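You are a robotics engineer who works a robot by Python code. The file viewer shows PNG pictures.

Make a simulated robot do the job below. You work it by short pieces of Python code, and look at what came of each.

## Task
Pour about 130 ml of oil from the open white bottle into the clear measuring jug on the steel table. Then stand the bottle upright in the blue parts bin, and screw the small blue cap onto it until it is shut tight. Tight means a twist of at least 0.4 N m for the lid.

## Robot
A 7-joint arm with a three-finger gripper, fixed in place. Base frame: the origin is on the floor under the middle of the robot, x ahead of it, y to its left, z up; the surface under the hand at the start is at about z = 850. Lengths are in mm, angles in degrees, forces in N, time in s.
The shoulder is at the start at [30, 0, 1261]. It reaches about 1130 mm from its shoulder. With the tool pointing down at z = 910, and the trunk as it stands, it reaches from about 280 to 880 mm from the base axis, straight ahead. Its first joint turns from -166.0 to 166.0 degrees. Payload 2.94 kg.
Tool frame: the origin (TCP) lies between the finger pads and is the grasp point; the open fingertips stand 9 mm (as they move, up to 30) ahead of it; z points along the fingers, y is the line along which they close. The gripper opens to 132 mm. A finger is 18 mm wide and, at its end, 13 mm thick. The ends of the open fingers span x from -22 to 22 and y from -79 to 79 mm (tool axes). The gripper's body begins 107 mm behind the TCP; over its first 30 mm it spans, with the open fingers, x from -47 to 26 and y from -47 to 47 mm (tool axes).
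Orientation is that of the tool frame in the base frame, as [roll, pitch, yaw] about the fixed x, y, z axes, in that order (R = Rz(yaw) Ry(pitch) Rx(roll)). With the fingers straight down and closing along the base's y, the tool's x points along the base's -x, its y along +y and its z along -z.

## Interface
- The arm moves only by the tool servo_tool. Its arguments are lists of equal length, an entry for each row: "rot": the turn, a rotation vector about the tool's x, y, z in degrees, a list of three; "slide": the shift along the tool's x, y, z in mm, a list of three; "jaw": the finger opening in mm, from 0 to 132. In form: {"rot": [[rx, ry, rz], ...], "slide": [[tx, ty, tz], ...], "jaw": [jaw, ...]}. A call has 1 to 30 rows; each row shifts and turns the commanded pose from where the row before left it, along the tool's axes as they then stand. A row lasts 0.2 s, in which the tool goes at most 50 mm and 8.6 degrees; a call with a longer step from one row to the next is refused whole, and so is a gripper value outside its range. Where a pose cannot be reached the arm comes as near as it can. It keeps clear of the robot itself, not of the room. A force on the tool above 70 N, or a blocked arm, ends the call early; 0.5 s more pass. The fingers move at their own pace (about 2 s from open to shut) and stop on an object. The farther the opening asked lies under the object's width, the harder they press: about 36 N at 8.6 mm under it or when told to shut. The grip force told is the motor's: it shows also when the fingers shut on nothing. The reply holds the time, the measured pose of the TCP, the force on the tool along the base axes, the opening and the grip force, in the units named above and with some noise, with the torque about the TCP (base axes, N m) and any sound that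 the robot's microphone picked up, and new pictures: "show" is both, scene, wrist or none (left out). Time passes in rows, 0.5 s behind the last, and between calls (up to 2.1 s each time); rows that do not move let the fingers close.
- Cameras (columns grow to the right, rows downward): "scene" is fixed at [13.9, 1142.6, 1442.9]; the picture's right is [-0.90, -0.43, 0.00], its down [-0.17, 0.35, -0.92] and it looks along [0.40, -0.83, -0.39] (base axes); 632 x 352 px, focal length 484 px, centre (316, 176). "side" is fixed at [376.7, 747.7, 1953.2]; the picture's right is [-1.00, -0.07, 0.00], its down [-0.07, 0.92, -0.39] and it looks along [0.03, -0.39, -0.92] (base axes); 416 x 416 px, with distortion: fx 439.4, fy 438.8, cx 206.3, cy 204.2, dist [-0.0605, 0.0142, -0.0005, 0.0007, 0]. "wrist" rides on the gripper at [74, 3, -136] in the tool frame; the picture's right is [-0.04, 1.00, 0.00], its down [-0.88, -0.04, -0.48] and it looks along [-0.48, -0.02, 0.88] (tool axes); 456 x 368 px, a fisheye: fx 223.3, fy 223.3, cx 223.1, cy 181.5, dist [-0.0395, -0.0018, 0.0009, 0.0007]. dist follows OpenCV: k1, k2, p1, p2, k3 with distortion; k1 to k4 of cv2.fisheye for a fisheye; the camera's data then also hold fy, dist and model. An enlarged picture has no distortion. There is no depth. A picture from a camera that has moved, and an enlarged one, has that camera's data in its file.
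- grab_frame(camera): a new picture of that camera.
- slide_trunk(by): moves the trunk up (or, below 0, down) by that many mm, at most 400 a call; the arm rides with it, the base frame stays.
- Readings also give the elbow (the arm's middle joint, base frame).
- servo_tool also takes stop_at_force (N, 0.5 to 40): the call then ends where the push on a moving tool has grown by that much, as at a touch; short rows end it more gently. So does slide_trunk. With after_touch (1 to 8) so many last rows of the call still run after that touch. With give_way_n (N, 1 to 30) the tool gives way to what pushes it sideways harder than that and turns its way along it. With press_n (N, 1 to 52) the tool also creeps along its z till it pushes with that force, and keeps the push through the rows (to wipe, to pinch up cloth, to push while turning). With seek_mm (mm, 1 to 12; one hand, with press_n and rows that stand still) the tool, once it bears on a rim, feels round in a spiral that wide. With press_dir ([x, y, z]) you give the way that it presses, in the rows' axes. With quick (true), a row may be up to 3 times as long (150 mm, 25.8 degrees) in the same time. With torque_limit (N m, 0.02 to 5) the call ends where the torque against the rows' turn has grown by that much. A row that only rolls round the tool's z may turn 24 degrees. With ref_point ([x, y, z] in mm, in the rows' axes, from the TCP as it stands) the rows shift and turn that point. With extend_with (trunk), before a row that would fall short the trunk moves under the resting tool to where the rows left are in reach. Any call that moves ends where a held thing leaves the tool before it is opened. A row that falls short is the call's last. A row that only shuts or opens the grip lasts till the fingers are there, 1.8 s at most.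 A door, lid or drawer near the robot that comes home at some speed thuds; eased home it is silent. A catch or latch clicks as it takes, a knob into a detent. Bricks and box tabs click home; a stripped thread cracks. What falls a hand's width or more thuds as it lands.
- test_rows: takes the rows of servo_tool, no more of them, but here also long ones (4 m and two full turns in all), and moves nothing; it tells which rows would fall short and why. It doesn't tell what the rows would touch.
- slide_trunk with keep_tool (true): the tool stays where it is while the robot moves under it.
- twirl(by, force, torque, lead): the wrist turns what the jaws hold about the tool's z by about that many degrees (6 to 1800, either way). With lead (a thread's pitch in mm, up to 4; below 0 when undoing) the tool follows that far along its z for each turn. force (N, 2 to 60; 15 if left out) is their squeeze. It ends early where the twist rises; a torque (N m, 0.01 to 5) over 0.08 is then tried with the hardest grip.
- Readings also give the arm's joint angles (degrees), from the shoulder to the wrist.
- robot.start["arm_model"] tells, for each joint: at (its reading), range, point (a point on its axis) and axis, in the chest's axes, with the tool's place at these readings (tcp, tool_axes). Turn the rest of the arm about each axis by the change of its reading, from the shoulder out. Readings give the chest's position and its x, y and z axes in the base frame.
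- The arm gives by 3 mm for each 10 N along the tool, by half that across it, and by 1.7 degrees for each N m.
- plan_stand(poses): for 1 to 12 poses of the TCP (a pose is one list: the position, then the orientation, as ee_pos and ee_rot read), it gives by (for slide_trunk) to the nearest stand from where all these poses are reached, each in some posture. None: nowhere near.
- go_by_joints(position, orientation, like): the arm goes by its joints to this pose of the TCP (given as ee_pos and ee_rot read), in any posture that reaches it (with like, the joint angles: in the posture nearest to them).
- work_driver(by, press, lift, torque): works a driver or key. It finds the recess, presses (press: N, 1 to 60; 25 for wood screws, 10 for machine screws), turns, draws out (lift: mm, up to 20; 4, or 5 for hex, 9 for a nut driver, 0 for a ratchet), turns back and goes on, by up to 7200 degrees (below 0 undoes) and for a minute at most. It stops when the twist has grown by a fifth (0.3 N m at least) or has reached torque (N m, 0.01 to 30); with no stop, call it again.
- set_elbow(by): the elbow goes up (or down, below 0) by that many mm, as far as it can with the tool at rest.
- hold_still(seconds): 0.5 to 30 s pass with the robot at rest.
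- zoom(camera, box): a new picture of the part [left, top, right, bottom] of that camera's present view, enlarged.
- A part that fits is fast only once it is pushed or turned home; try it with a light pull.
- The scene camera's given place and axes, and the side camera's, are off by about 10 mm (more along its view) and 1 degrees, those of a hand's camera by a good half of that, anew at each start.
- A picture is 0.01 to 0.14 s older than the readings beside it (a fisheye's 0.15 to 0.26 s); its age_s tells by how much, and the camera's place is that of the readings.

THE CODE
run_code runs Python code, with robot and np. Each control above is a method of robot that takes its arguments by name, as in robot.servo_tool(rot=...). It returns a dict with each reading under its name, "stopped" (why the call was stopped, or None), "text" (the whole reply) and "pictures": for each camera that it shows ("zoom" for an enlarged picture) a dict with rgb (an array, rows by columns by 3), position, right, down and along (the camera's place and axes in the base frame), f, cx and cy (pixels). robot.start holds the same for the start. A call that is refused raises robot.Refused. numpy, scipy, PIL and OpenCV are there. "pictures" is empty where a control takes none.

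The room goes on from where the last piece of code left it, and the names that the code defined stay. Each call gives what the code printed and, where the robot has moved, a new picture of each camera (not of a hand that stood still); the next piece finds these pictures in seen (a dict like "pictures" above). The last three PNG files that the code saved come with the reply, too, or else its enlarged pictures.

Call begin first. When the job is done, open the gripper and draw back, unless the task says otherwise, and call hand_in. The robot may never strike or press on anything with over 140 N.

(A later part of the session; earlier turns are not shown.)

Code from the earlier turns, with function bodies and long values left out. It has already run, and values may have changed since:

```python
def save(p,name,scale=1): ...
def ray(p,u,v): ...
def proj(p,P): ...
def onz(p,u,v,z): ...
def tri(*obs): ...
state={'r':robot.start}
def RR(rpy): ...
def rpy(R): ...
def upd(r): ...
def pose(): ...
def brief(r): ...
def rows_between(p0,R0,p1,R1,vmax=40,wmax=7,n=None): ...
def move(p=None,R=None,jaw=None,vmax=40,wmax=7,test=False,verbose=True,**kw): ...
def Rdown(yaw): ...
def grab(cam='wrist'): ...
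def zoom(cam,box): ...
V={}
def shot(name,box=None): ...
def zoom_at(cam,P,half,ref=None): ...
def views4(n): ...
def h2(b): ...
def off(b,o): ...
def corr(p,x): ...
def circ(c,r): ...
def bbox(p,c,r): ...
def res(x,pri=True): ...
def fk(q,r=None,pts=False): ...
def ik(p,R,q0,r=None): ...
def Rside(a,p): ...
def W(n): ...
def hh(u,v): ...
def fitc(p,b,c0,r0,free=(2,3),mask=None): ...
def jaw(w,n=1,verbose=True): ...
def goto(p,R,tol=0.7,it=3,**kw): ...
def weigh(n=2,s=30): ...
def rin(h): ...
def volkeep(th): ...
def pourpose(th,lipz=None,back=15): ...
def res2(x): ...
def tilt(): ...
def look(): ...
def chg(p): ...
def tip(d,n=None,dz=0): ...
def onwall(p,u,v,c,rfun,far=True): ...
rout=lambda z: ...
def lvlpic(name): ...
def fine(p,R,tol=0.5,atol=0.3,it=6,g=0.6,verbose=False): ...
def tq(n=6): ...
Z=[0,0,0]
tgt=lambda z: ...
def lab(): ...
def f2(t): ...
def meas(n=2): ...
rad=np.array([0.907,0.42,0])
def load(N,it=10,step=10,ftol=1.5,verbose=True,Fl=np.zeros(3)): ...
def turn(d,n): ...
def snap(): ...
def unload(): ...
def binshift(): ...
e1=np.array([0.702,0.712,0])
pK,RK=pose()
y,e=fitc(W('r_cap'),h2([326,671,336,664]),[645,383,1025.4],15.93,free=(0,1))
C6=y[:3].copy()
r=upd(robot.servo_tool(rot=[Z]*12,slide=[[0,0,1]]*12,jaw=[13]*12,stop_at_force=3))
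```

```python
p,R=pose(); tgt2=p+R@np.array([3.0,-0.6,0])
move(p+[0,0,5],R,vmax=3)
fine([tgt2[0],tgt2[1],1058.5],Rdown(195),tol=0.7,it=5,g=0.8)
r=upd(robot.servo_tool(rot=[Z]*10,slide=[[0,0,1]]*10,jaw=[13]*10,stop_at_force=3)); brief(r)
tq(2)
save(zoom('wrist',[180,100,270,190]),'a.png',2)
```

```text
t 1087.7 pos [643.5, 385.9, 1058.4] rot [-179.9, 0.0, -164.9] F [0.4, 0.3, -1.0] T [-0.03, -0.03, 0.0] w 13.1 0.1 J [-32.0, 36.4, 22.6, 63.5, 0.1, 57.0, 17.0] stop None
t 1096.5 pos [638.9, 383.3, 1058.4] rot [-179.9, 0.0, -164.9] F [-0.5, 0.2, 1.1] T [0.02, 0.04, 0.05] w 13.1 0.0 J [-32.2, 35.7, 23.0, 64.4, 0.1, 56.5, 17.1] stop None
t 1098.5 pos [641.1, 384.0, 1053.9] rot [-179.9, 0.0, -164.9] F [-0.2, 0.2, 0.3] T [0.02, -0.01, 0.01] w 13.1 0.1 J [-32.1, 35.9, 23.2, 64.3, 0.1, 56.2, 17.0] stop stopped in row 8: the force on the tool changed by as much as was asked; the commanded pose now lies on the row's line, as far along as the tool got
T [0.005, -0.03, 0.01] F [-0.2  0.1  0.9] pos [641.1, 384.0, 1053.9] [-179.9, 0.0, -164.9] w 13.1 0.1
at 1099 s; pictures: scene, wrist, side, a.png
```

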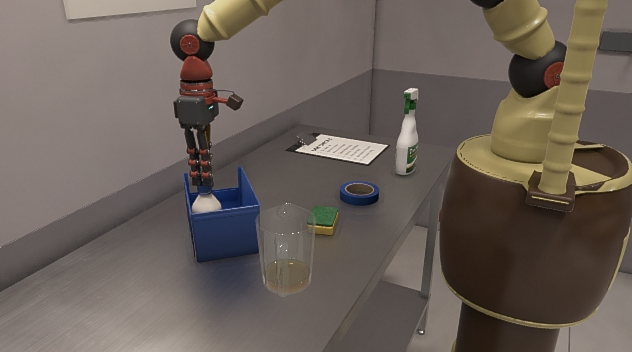

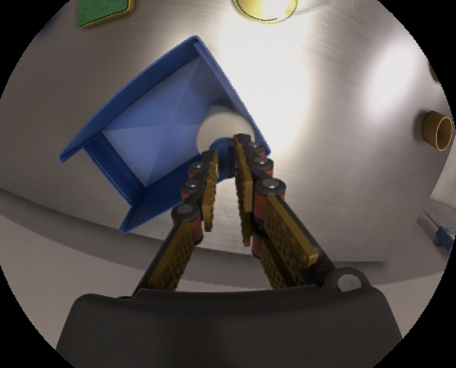

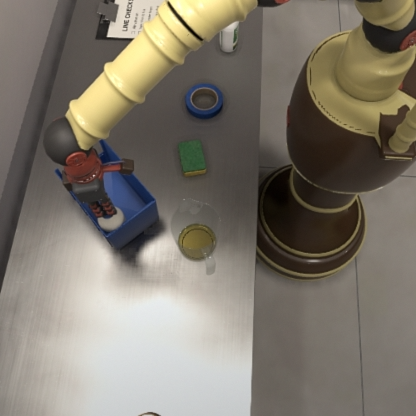

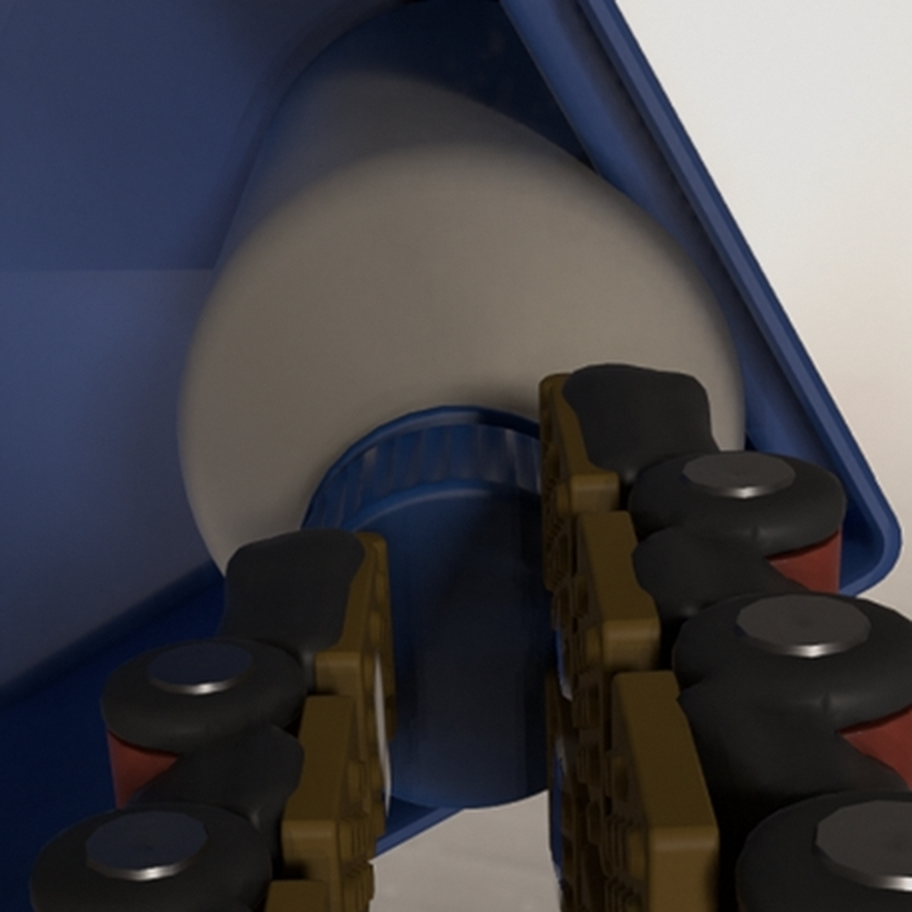

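```python
def load(N,it=14,step=12,ftol=1.3,Fl=np.zeros(3),ltol=1.3):
    for i in range(it):
        F,T=meas(); p,R=pose()
        print('F',F.round(1),'T',T.round(2),p,state['r']['ee_rot'],state['r']['grip_width'])
        Fe=F-Fl
        if abs(F[2]-N)<ftol and np.hypot(*Fe[:2])<ltol: break
        dN=np.clip(N-F[2],-step,step)
        d=np.array([0,0,-0.36*dN])-0.11*dN*rad+0.15*np.r_[np.clip(Fe[:2],-6,6),0]
        w=np.clip(0.4*np.degrees(np.cross(R[:,2],[0,0,-1])),-0.3,0.3)
        r=upd(robot.servo_tool(rot=[(R.T@w/2).tolist()]*2,slide=[(R.T@d/2).tolist()]*2,jaw=[state['jaw']]*2,ref_point=[0,0,30]))
        if r['stopped']: print(r['stopped']); break
    return F,T
Sb0=zoom('side',[45,130,170,255])
load(63,Fl=np.array([0,-1.,0])); print(binshift())
load(63.5,Fl=np.array([0,-5.,0]),it=4); print(binshift())
save(zoom('wrist',[180,100,270,190]),'a.png',2); save(zoom('scene',[182,168,232,218]),'b.png',2)
```

```text
F [-0.3  0.1  0.5] T [-0. -0.  0.] [ 641.1  384.  1053.9] [-179.9, 0.0, -164.9] 13.1
F [-0.4 -0.7  7.1] T [-0.02  0.03  0.02] [ 640.9  384.5 1053.7] [179.8, 0.2, -165.3] 13.1
F [ 0.  -0.6 13.9] T [-0.03  0.01 -0.02] [ 639.   384.1 1052.3] [179.7, 0.5, -165.1] 13.1
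F [ 0.6 -1.6 22.5] T [-0.09 -0.02 -0.04] [ 638.2  385.  1052.5] [179.8, 0.6, -165.1] 13.1
F [ 0.4 -1.4 28.5] T [-0.08 -0.03 -0.01] [ 638.3  385.2 1052.4] [179.8, 0.4, -165.1] 13.1
F [ 0.1 -2.2 34.8] T [-0.08  0.02  0.02] [ 638.3  385.3 1052.3] [179.8, 0.5, -165.1] 13.1
F [-0.3 -1.1 43.3] T [-0.06  0.    0.  ] [ 638.3  385.  1052.2] [179.7, 0.4, -165.2] 13.1
F [ 0.7 -0.8 48.8] T [-0.03 -0.01  0.02] [ 637.8  384.8 1052.1] [179.7, 0.8, -165.1] 13.1
F [ 2.  -0.4 54.7] T [ 0.05 -0.1   0.  ] [ 638.4  384.9 1053. ] [180.0, 0.6, -165.2] 13.1
F [ 2.  -0.8 59.2] T [-0.01 -0.07 -0.02] [ 638.2  385.  1052.9] [-180.0, 0.9, -165.2] 13.5
F [ 2.5 -0.5 60.9] T [ 0.03 -0.15 -0.03] [ 638.3  385.  1052.9] [180.0, 0.5, -165.2] 13.5
F [ 2.3 -0.7 62.4] T [ 0.   -0.13 -0.01] [ 638.3  385.  1052.9] [180.0, 0.5, -165.2] 13.5
F [ 2.3 -0.6 62.2] T [ 0.02 -0.16 -0.01] [ 638.4  385.  1052.8] [179.9, 0.2, -165.2] 13.5
F [ 1.3 -1.4 63.9] T [ 0.01 -0.11  0.01] [ 638.8  385.2 1052.8] [179.9, 0.1, -165.1] 13.5
[(0, 0), (1, 1), (0, 0)]
F [ 1.  -1.5 62.6] T [ 0.02 -0.11  0.02] [ 638.9  385.2 1052.8] [179.9, 0.1, -165.1] 13.5
F [ 0.8 -0.9 62.2] T [-0.01 -0.13  0.  ] [ 638.9  385.2 1052.8] [179.9, 0.1, -165.1] 13.5
F [ 0.5 -1.7 63.9] T [-0.   -0.08  0.04] [ 639.   385.4 1052.8] [179.9, 0.1, -165.1] 13.5
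F [ 0.5 -2.1 63.1] T [-0.02 -0.17  0.02] [ 639.5  384.8 1052.3] [179.9, -0.2, -165.1] 13.5
[(0, 0), (0, 0), (0, 1)]
at 1128 s; pictures: scene, wrist, side, a.png, b.png
```

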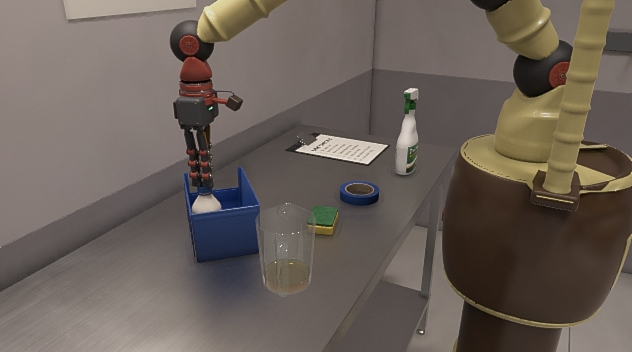

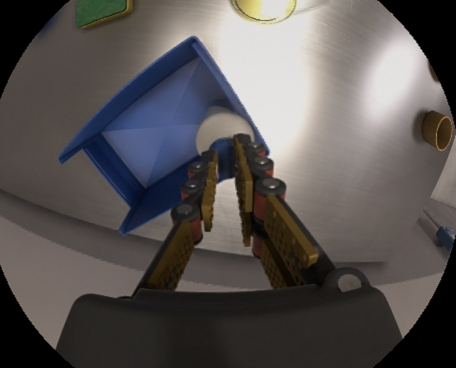

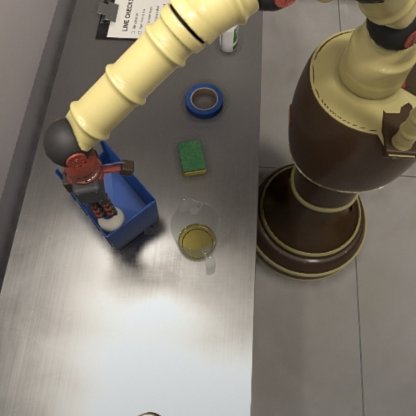

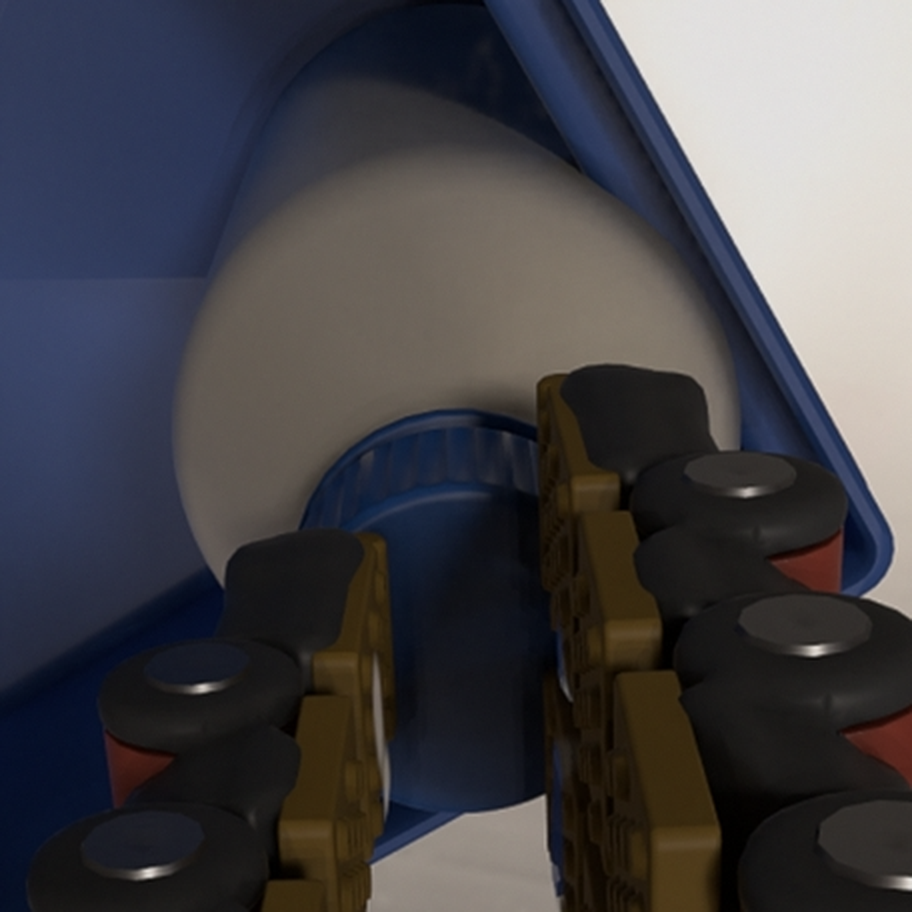

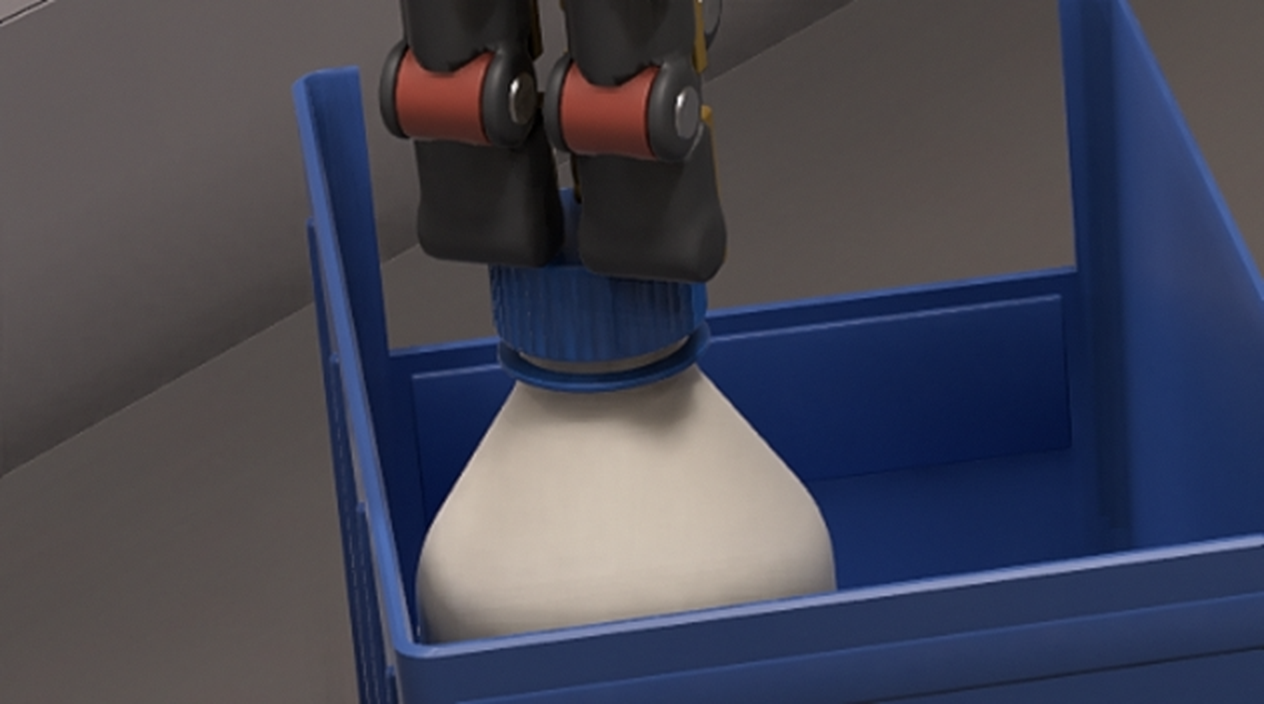

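```python
def shift(d):
    p,R=pose(); d=np.array(d,float)
    return upd(robot.servo_tool(rot=[Z]*2,slide=[(R.T@d/2).tolist()]*2,jaw=[state['jaw']]*2))
for i in range(8):
    F,T=meas(); b=binshift(); print('F',F.round(1),'T',T.round(2),pose()[0],state['r']['ee_rot'],b)
    if F[1]<-7.5 or max(abs(v) for q in b for v in q)>=4: break
    r=shift([np.clip(0.3*F[0],-1,1),1.5,np.clip(0.35*(F[2]-64),-1,1)])
    if r['stopped']: print(r['stopped']); break
ims=[zoom('scene',[182,168,232,218])['rgb'][:,166:446]]
r=turn(12,6); print(binshift()); ims.append(zoom('scene',[182,168,232,218])['rgb'][:,166:446])
save(np.concatenate(ims,1),'a.png',2); save(zoom('wrist',[180,100,270,190]),'b.png',2)
```

```text
F [ 0.8 -2.5 63.2] T [-0.08 -0.15  0.  ] [ 639.5  385.2 1052.3] [-180.0, -0.2, -165.1] [(0, 0), (0, 0), (0, 1)]
F [ 1.4 -4.  63. ] T [-0.15 -0.19  0.02] [ 638.8  386.6 1052.4] [-179.8, -0.3, -165.2] [(0, 1), (1, 1), (0, 1)]
F [ 0.  -5.6 65. ] T [-0.24 -0.15 -0.02] [ 639.   387.4 1053.4] [-179.7, -0.4, -165.0] [(0, 1), (0, 0), (0, 1)]
F [-1.7 -5.5 65.6] T [-0.12 -0.18  0.02] [ 638.3  387.9 1052.8] [-179.7, -0.4, -165.3] [(0, 1), (0, 1), (0, 1)]
F [ 1.  -6.4 63.8] T [-0.34 -0.19  0.02] [ 639.   388.5 1053.3] [-179.5, -0.3, -165.2] [(0, 1), (0, 1), (0, 1)]
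F [ 1.  -6.6 64.1] T [-0.28 -0.15  0.02] [ 640.4  391.3 1052.5] [-179.7, -0.4, -165.1] [(0, 1), (0, 1), (0, 1)]
F [ 1.3 -7.5 64.2] T [-0.36 -0.14  0.05] [ 638.8  390.6 1053.4] [-179.6, -0.5, -165.1] [(0, 2), (0, 1), (0, 2)]
F [  1.4 -10.2  66.2] T [-0.53 -0.15  0.02] [ 640.1  392.5 1053.7] [-179.2, -0.5, -165.2] [(0, 2), (0, 2), (0, 5)]
t 1142.0 pos [639.7, 394.0, 1054.3] rot [-178.9, -0.2, -176.1] F [2.7, -9.5, 65.4] T [-0.5, -0.21, 0.49] w 13.5 1.9 J [-33.3, 39.9, 21.5, 60.5, -1.1, 59.0, 29.9] stop None
[(0, 2), (0, 2), (2, 7)]
at 1142 s; pictures: scene, wrist, side, a.png, b.png
```

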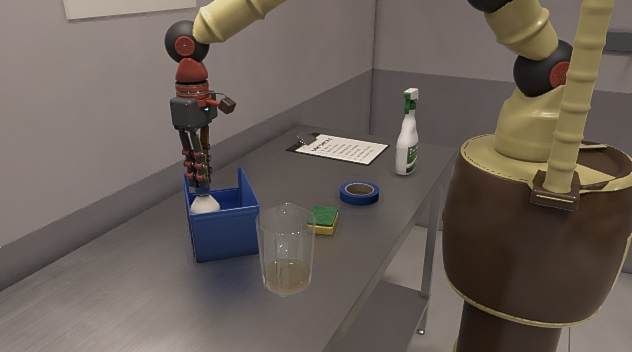

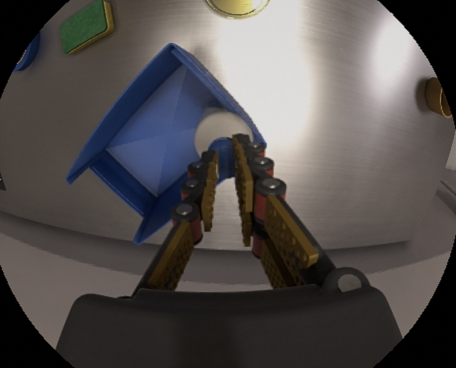

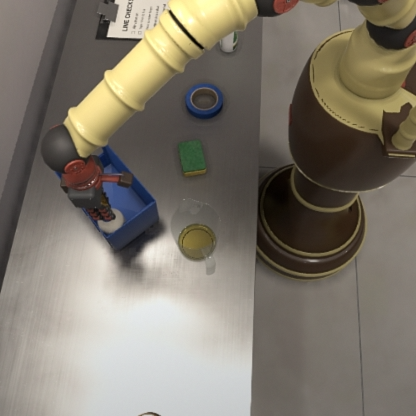

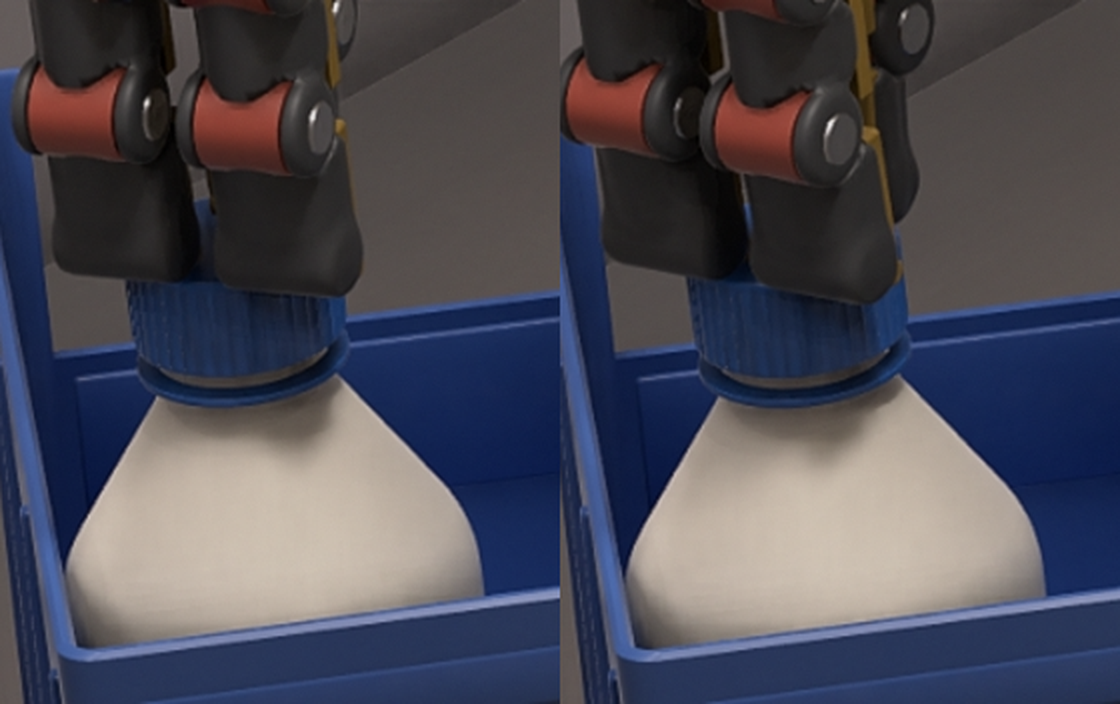

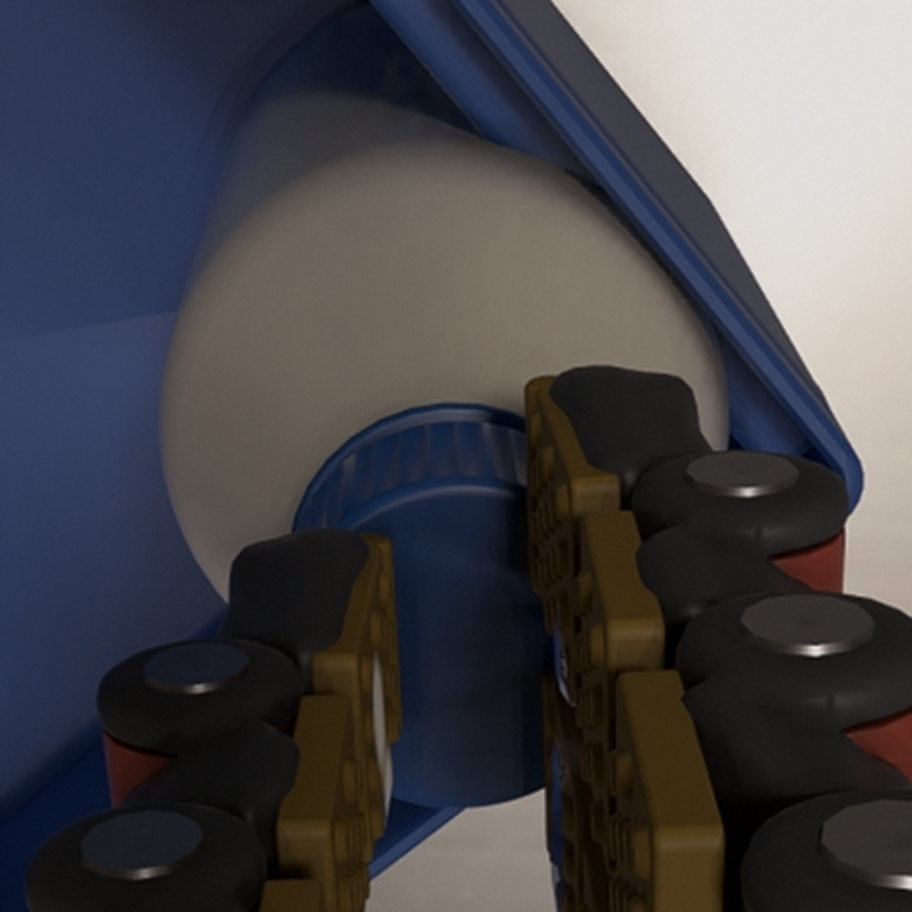

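```python
for i in range(2):
    r=turn(9,4); b=binshift(); print(b)
    if r['stopped'] or max(abs(v) for q in b for v in q)>=12: break
for i in range(8):
    F,T=meas(1); print('F',F.round(1),pose()[0],binshift())
    if F[1]>-2: break
    r=shift([np.clip(0.3*F[0],-1,1),-2,np.clip(0.35*(F[2]-60),-1,1)])
unload()
p,R=pose(); move(p+[0,0,15],R,vmax=5); print(binshift())
save(zoom('scene',[175,160,275,265]),'a.png',2)
```

```text
t 1143.0 pos [640.0, 394.2, 1054.0] rot [-179.1, 0.2, 174.9] F [2.2, -7.4, 63.2] T [-0.35, -0.2, 0.52] w 13.9 2.0 J [-33.2, 39.7, 21.6, 60.7, -1.0, 58.6, 38.9] stop None
[(0, 3), (0, 3), (2, 7)]
t 1144.1 pos [640.5, 394.8, 1053.9] rot [-179.0, 0.2, 165.8] F [3.3, -7.3, 64.3] T [-0.43, -0.19, 0.45] w 13.5 1.9 J [-33.3, 39.9, 21.5, 60.5, -1.0, 58.9, 48.0] stop None
[(1, 4), (0, 3), (3, 9)]
F [ 2.3 -7.7 63.9] [ 640.4  394.7 1053.9] [(1, 4), (0, 3), (4, 10)]
F [ 1.5 -5.6 62.7] [ 640.3  394.  1051.9] [(1, 4), (0, 3), (1, 5)]
F [-0.6 -5.  61.2] [ 639.5  390.2 1052.1] [(1, 4), (0, 3), (1, 4)]
F [-0.3 -3.2 59.3] [ 639.4  389.8 1052.1] [(1, 4), (0, 3), (1, 3)]
F [-0.1 -1.  58.6] [ 639.3  388.7 1051.9] [(1, 4), (0, 3), (1, 2)]
F [-0.3 -1.1 59. ] [ 639.4  388.6 1051.9] [-179.4, 0.0, 164.8]
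F [-1.7 -2.  50.6] [ 641.1  390.4 1052.5] [-179.5, -0.4, 165.0]
F [-3.4 -0.8 41.8] [ 641.6  390.5 1052.7] [-179.4, -0.5, 165.0]
F [-2.1 -0.9 30.1] [ 642.   389.4 1054. ] [-179.4, -0.4, 164.9]
F [-2.  -0.5 19.8] [ 642.8  390.5 1053.5] [-179.3, -0.8, 164.7]
F [-0.7 -0.8  9.9] [ 643.9  389.4 1053.3] [-179.4, -0.8, 164.9]
F [-0.6 -0.2  4.1] [ 643.7  388.9 1054.1] [-179.7, -0.3, 164.9]
F [-0.1  0.1 -0.4] [ 642.1  389.7 1054.1] [-179.5, -0.4, 164.7]
t 1159.3 pos [644.4, 388.1, 1069.1] rot [-179.5, -0.4, 164.7] F [-0.2, 0.5, 0.3] T [-0.05, -0.01, 0.04] w 12.4 0.1 J [-32.3, 36.7, 21.7, 62.8, 0.1, 59.0, 47.4] stop None
[(0, 4), (0, 4), (-7, 7)]
at 1159 s; pictures: scene, wrist, side, a.png
```

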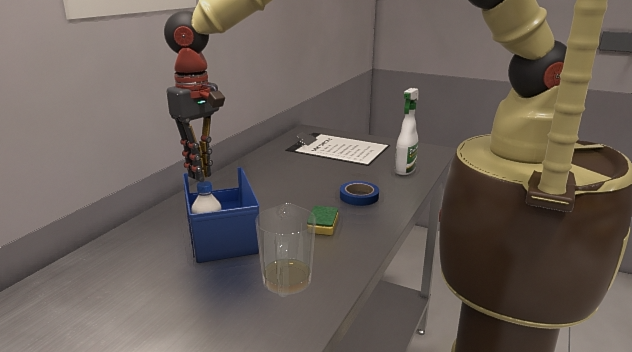

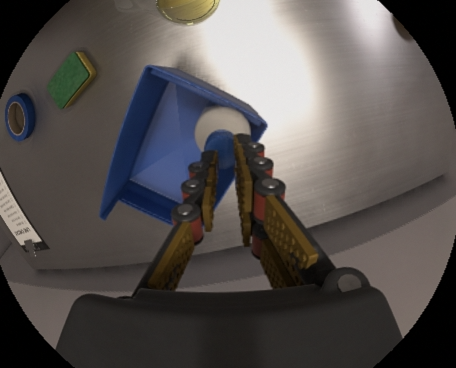

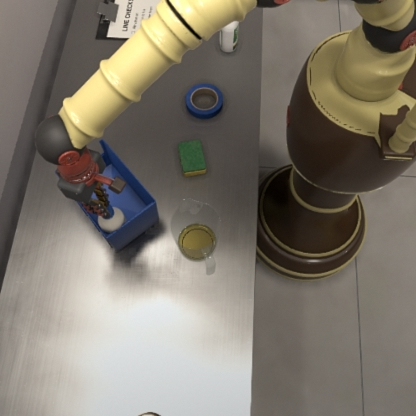

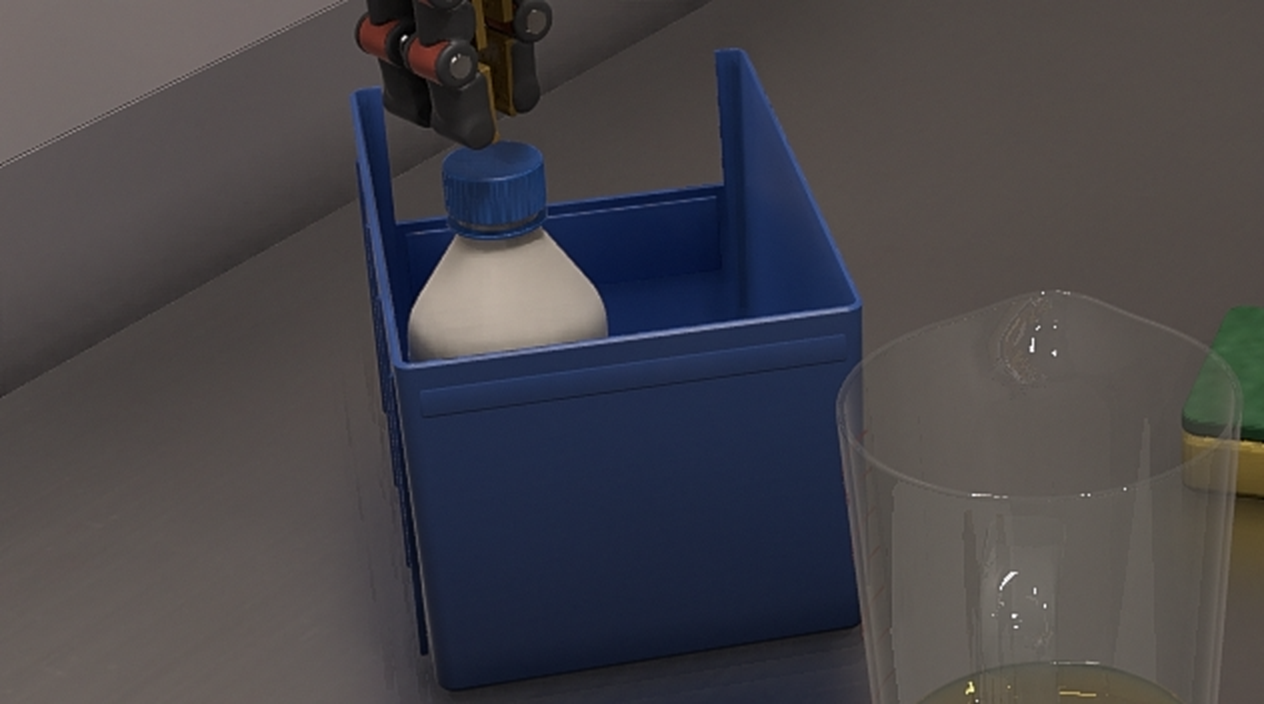

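```python
jaw(50,2)
p,R=pose()
move([642,387.5,1066],Rdown(180),vmax=4)
move([642,387.5,1046],Rdown(180),vmax=3,stop_at_force=3)
fine([642,387.5,1043],Rdown(180),tol=1.0,it=3)
save(zoom('wrist',[180,110,270,200]),'a.png',1.5)
jaw(38,1); jaw(24,3); tq(2)
p,R=pose()
move(p+[0,-2,6],Rdown(180),vmax=2); tq(2)
move([670,306,p[2]+6],Rdown(180),vmax=5,stop_at_force=3)
r=upd(robot.servo_tool(rot=[Z]*12,slide=[[0,0,1]]*12,jaw=[24]*12,stop_at_force=2.5)); brief(r); tq(2)
jaw(36,2); jaw(70,2)
p,R=pose()
move(p+[0,0,70],R,vmax=10)
save(zoom('scene',[175,150,275,265]),'b.png',2); save(zoom('wrist',[130,40,330,240]),'c.png',2)
```

```text
t 1160.6 pos [643.9, 388.4, 1069.0] rot [-179.5, -0.4, 164.7] F [0.1, 0.0, -0.1] T [-0.02, 0.01, 0.01] w 50.0 0.1 J [-32.3, 36.7, 21.7, 62.7, 0.1, 59.1, 47.5] stop None
t 1161.7 pos [642.5, 388.0, 1066.9] rot [179.8, -0.1, -179.8] F [-0.8, -0.3, -0.3] T [0.01, 0.0, -0.03] w 50.0 0.1 J [-32.2, 36.1, 22.3, 63.6, 0.4, 57.7, 31.8] stop None
t 1163.4 pos [641.2, 387.2, 1045.4] rot [179.9, -0.1, -179.9] F [0.2, -0.4, 0.0] T [0.02, -0.01, 0.04] w 50.0 0.0 J [-32.2, 36.9, 23.1, 63.7, 0.4, 55.8, 31.9] stop None
t 1168.9 pos [643.2, 388.3, 1042.2] rot [-179.9, 0.1, 179.8] F [0.8, 0.1, 0.1] T [0.0, 0.01, 0.01] w 50.0 0.0 J [-32.3, 37.3, 23.1, 63.5, -0.1, 55.7, 32.5] stop None
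t 1169.6 pos [642.2, 387.9, 1043.2] rot [-179.9, 0.0, 179.8] F [0.5, 0.0, 0.0] T [-0.02, -0.01, 0.01] w 37.9 0.1 J [-32.4, 37.3, 23.1, 63.5, -0.1, 55.7, 32.5] stop None
t 1171.0 pos [642.3, 388.3, 1043.0] rot [-179.8, 0.1, -179.6] F [0.1, -0.1, -0.1] T [-0.01, -0.11, -0.01] w 30.9 23.6 J [-32.5, 37.3, 23.1, 63.5, -0.3, 55.8, 32.2] stop None
T [-0.005, -0.085, 0.0] F [ 0.2 -0.5  0.1] pos [642.2, 388.2, 1043.0] [-179.8, 0.1, -179.6] w 30.9 24.0
t 1173.3 pos [643.0, 386.9, 1048.7] rot [179.9, -0.1, 180.0] F [-0.3, 0.0, -1.7] T [-0.05, -0.03, 0.05] w 30.9 23.4 J [-32.2, 36.9, 23.0, 63.7, 0.3, 56.2, 32.1] stop None
T [-0.025, -0.045, 0.005] F [ 0.1 -0.5 -1. ] pos [642.7, 387.0, 1048.8] [-180.0, -0.1, 180.0] w 30.9 23.5
t 1178.3 pos [669.0, 304.7, 1050.5] rot [179.7, 0.1, 179.9] F [0.2, -0.6, -1.7] T [0.0, 0.02, 0.01] w 30.9 23.9 J [-25.4, 34.0, 24.4, 66.9, 0.3, 54.1, 25.3] stop None
t 1180.6 pos [669.9, 305.4, 1042.8] rot [179.7, 0.2, 179.9] F [0.2, -1.1, 0.5] T [-0.02, -0.03, 0.0] w 30.9 23.9 J [-25.4, 34.4, 24.7, 66.8, 0.2, 53.5, 25.3] stop stopped in row 9: the force on the tool changed by as much as was asked; the commanded pose now lies on the row's line, as far along as the tool got
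T [0.01, 0.005, -0.005] F [ 0.1 -0.2  0.3] pos [669.7, 305.3, 1042.8] [179.7, 0.2, 179.9] w 30.9 23.6
t 1182.6 pos [670.2, 305.4, 1042.8] rot [179.8, 0.1, 179.9] F [0.4, -0.3, 0.1] T [0.01, 0.02, 0.02] w 35.8 0.0 J [-25.4, 34.5, 24.6, 66.7, 0.2, 53.7, 25.4] stop None
t 1183.8 pos [669.7, 305.6, 1042.8] rot [179.8, 0.1, 179.9] F [0.1, 0.4, -0.3] T [0.0, -0.06, 0.0] w 69.9 0.0 J [-25.4, 34.5, 24.6, 66.7, 0.2, 53.7, 25.4] stop None
t 1185.8 pos [669.4, 306.2, 1110.8] rot [179.8, 0.0, 179.9] F [-0.2, 0.1, 0.3] T [-0.01, -0.03, 0.02] w 69.9 0.0 J [-25.4, 31.1, 21.9, 66.5, 0.2, 60.0, 25.4] stop None
at 1186 s; pictures: scene, wrist, side, a.png, b.png, c.png
```

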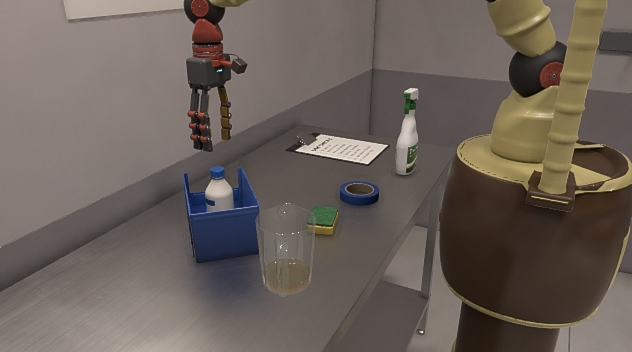

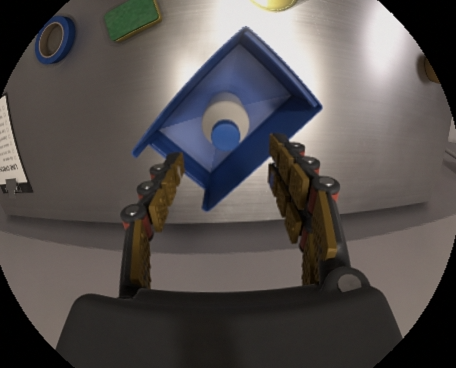

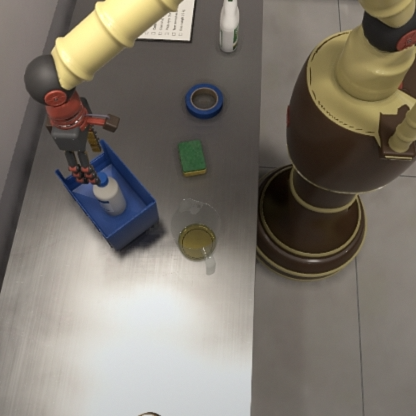

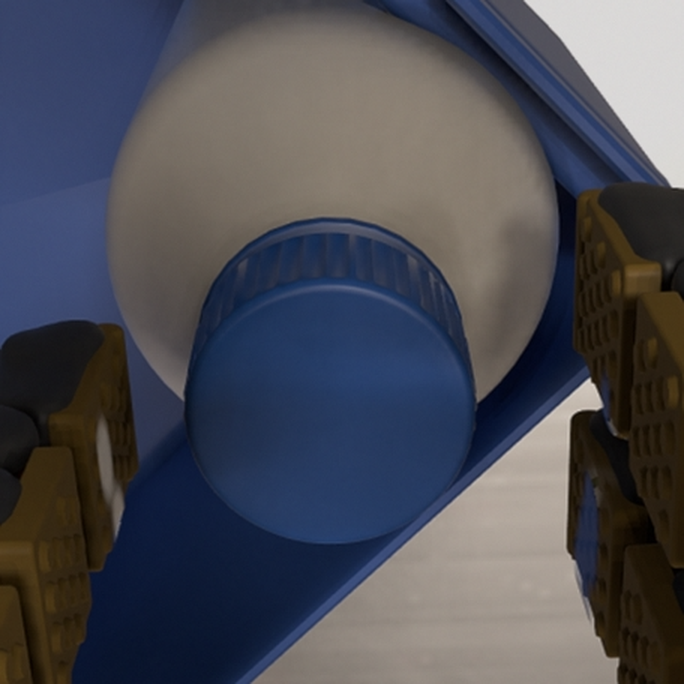

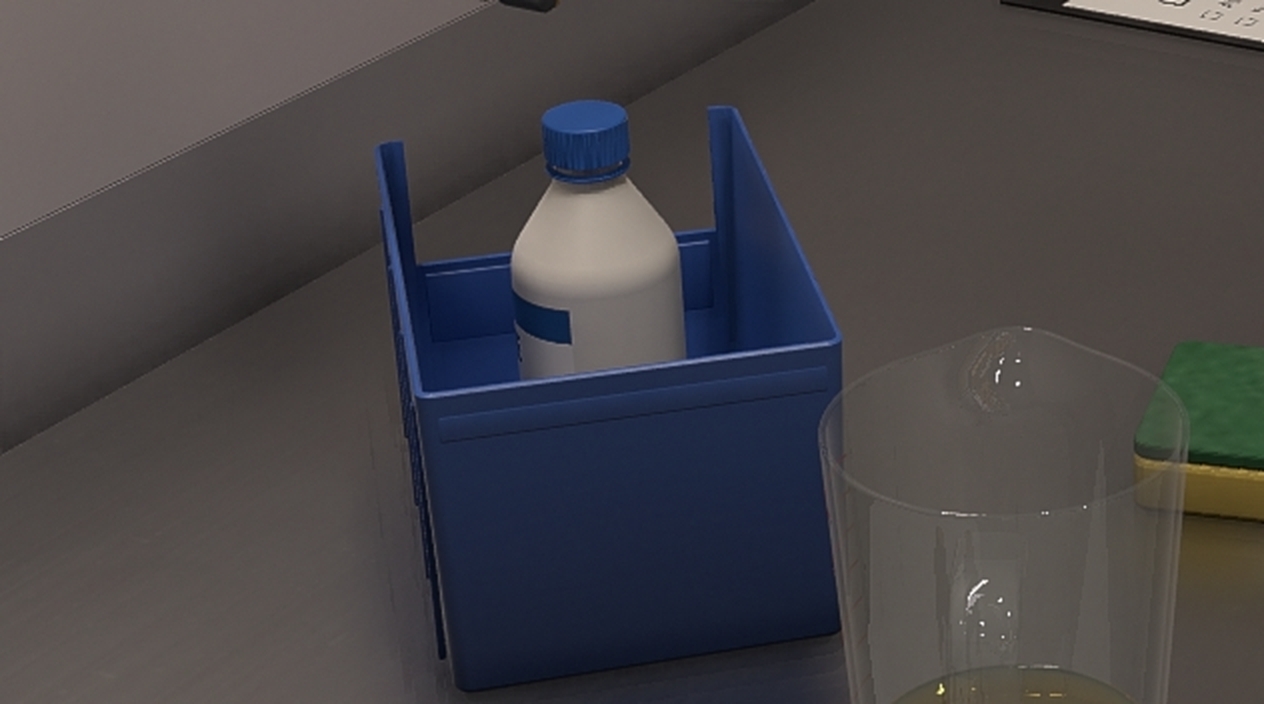

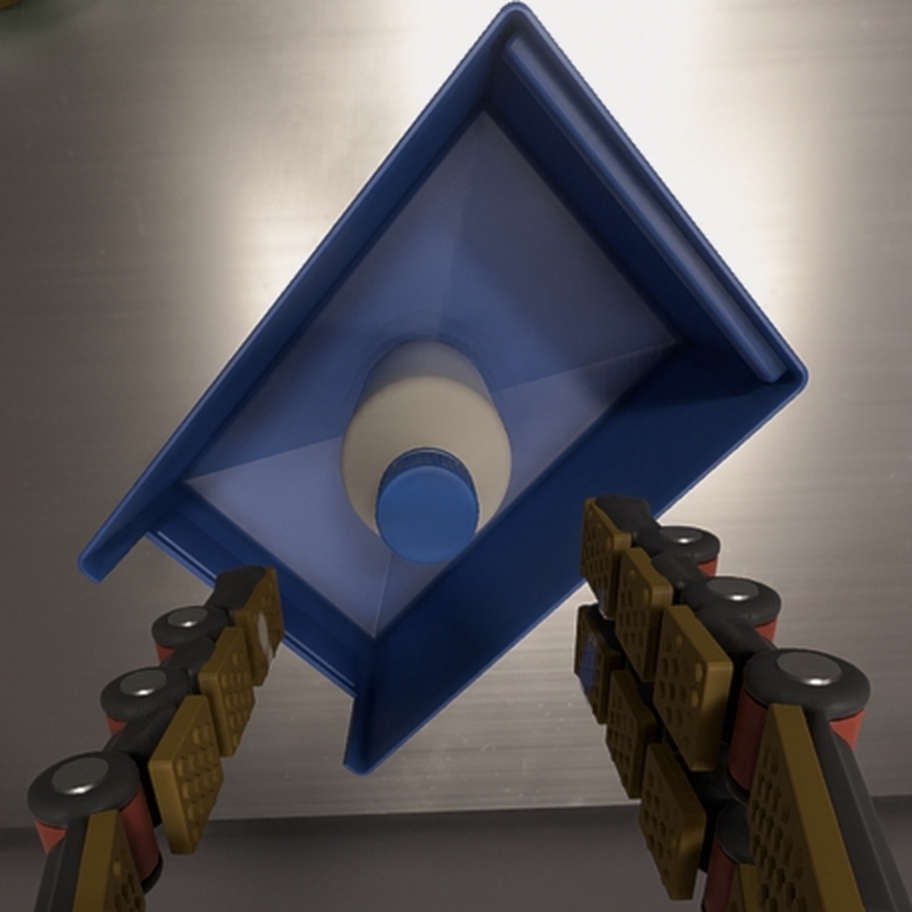

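```python
move([620,320,1170],Rdown(180),vmax=25,jaw=132)
move([370,390,1130],Rdown(180),vmax=25)
shot('z'); save(zoom_at('wrist',[470,397,872],30,V['z']),'a.png',2); save(zoom_at('wrist',[400,420,850],85,V['z']),'b.png',2)
move([480,300,1280],Rdown(180),vmax=30)
move([598,169,1308],Rdown(180),vmax=30)
upd(robot.hold_still(seconds=2))
a=robot.start['pictures']['side']['rgb']; b=grab('side')['rgb']
save(np.concatenate([a,b],1),'c.png',1.6)
```

```text
t 1187.5 pos [619.9, 319.5, 1171.7] rot [-179.9, 0.0, 179.9] F [0.0, 0.2, -0.4] T [0.05, -0.02, 0.0] w 131.4 0.0 J [-28.4, 22.9, 21.9, 72.3, 0.0, 62.6, 28.5] stop None
t 1190.2 pos [370.8, 389.8, 1128.7] rot [-179.9, 0.0, 179.9] F [0.0, 1.0, 0.3] T [0.04, 0.0, 0.01] w 131.4 0.1 J [-49.0, 3.4, 31.4, 96.8, -0.1, 48.2, 49.2] stop None
t 1192.6 pos [478.7, 299.2, 1280.7] rot [179.8, -0.1, 179.9] F [0.2, -0.4, -0.2] T [0.01, 0.02, 0.0] w 131.4 0.1 J [-33.6, 1.8, 22.0, 88.7, 0.2, 67.3, 33.7] stop None
t 1194.2 pos [598.8, 168.7, 1308.5] rot [179.7, 0.0, 179.9] F [0.7, 0.5, 0.2] T [-0.05, 0.02, 0.0] w 131.4 0.1 J [-16.5, 9.1, 18.5, 79.2, 0.1, 72.8, 16.5] stop None
at 1196 s; pictures: scene, wrist, side, a.png, b.png, c.png
```

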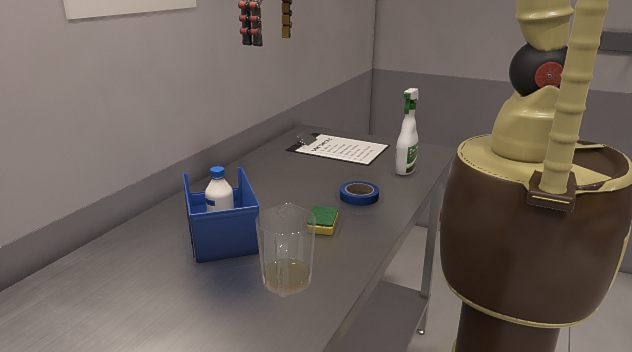

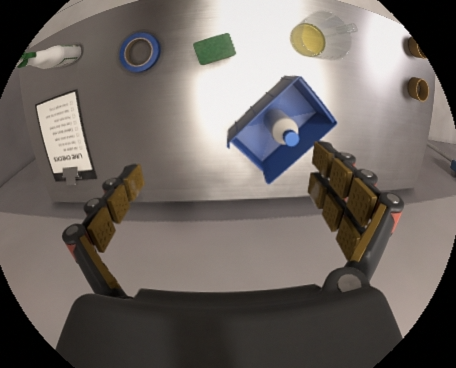

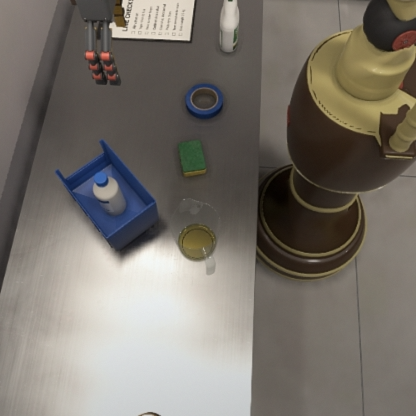

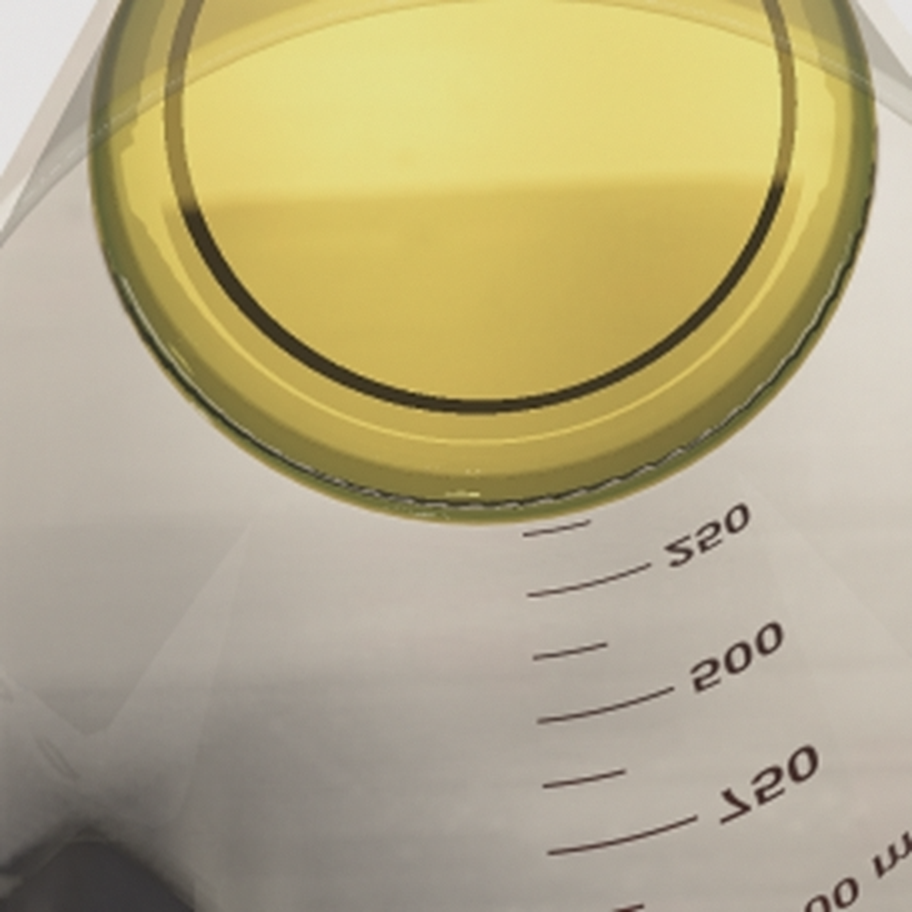

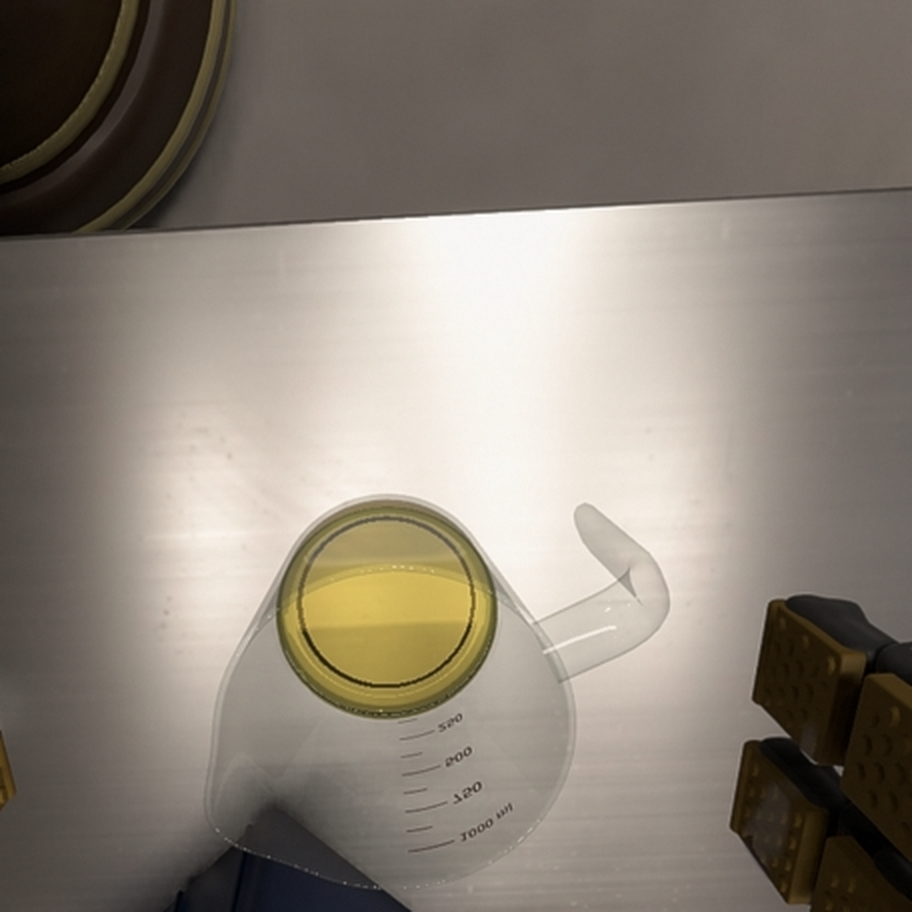

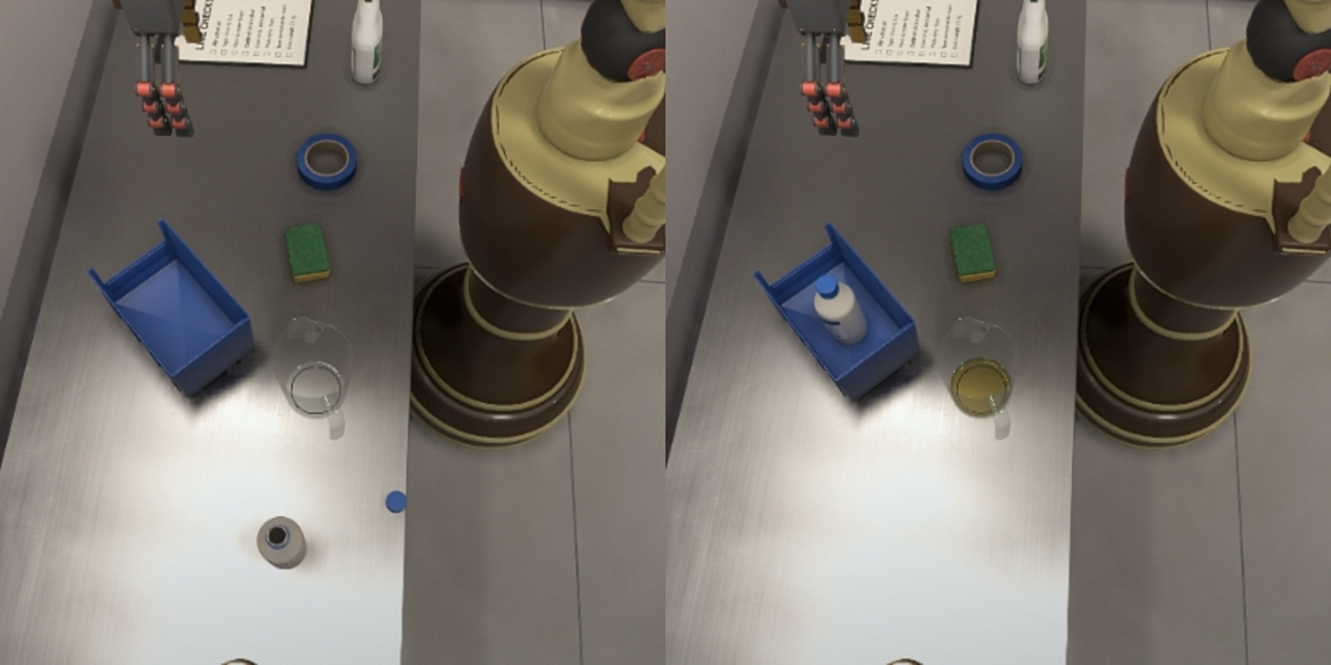

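Request:
hand_in()

```text
Handed in.
```

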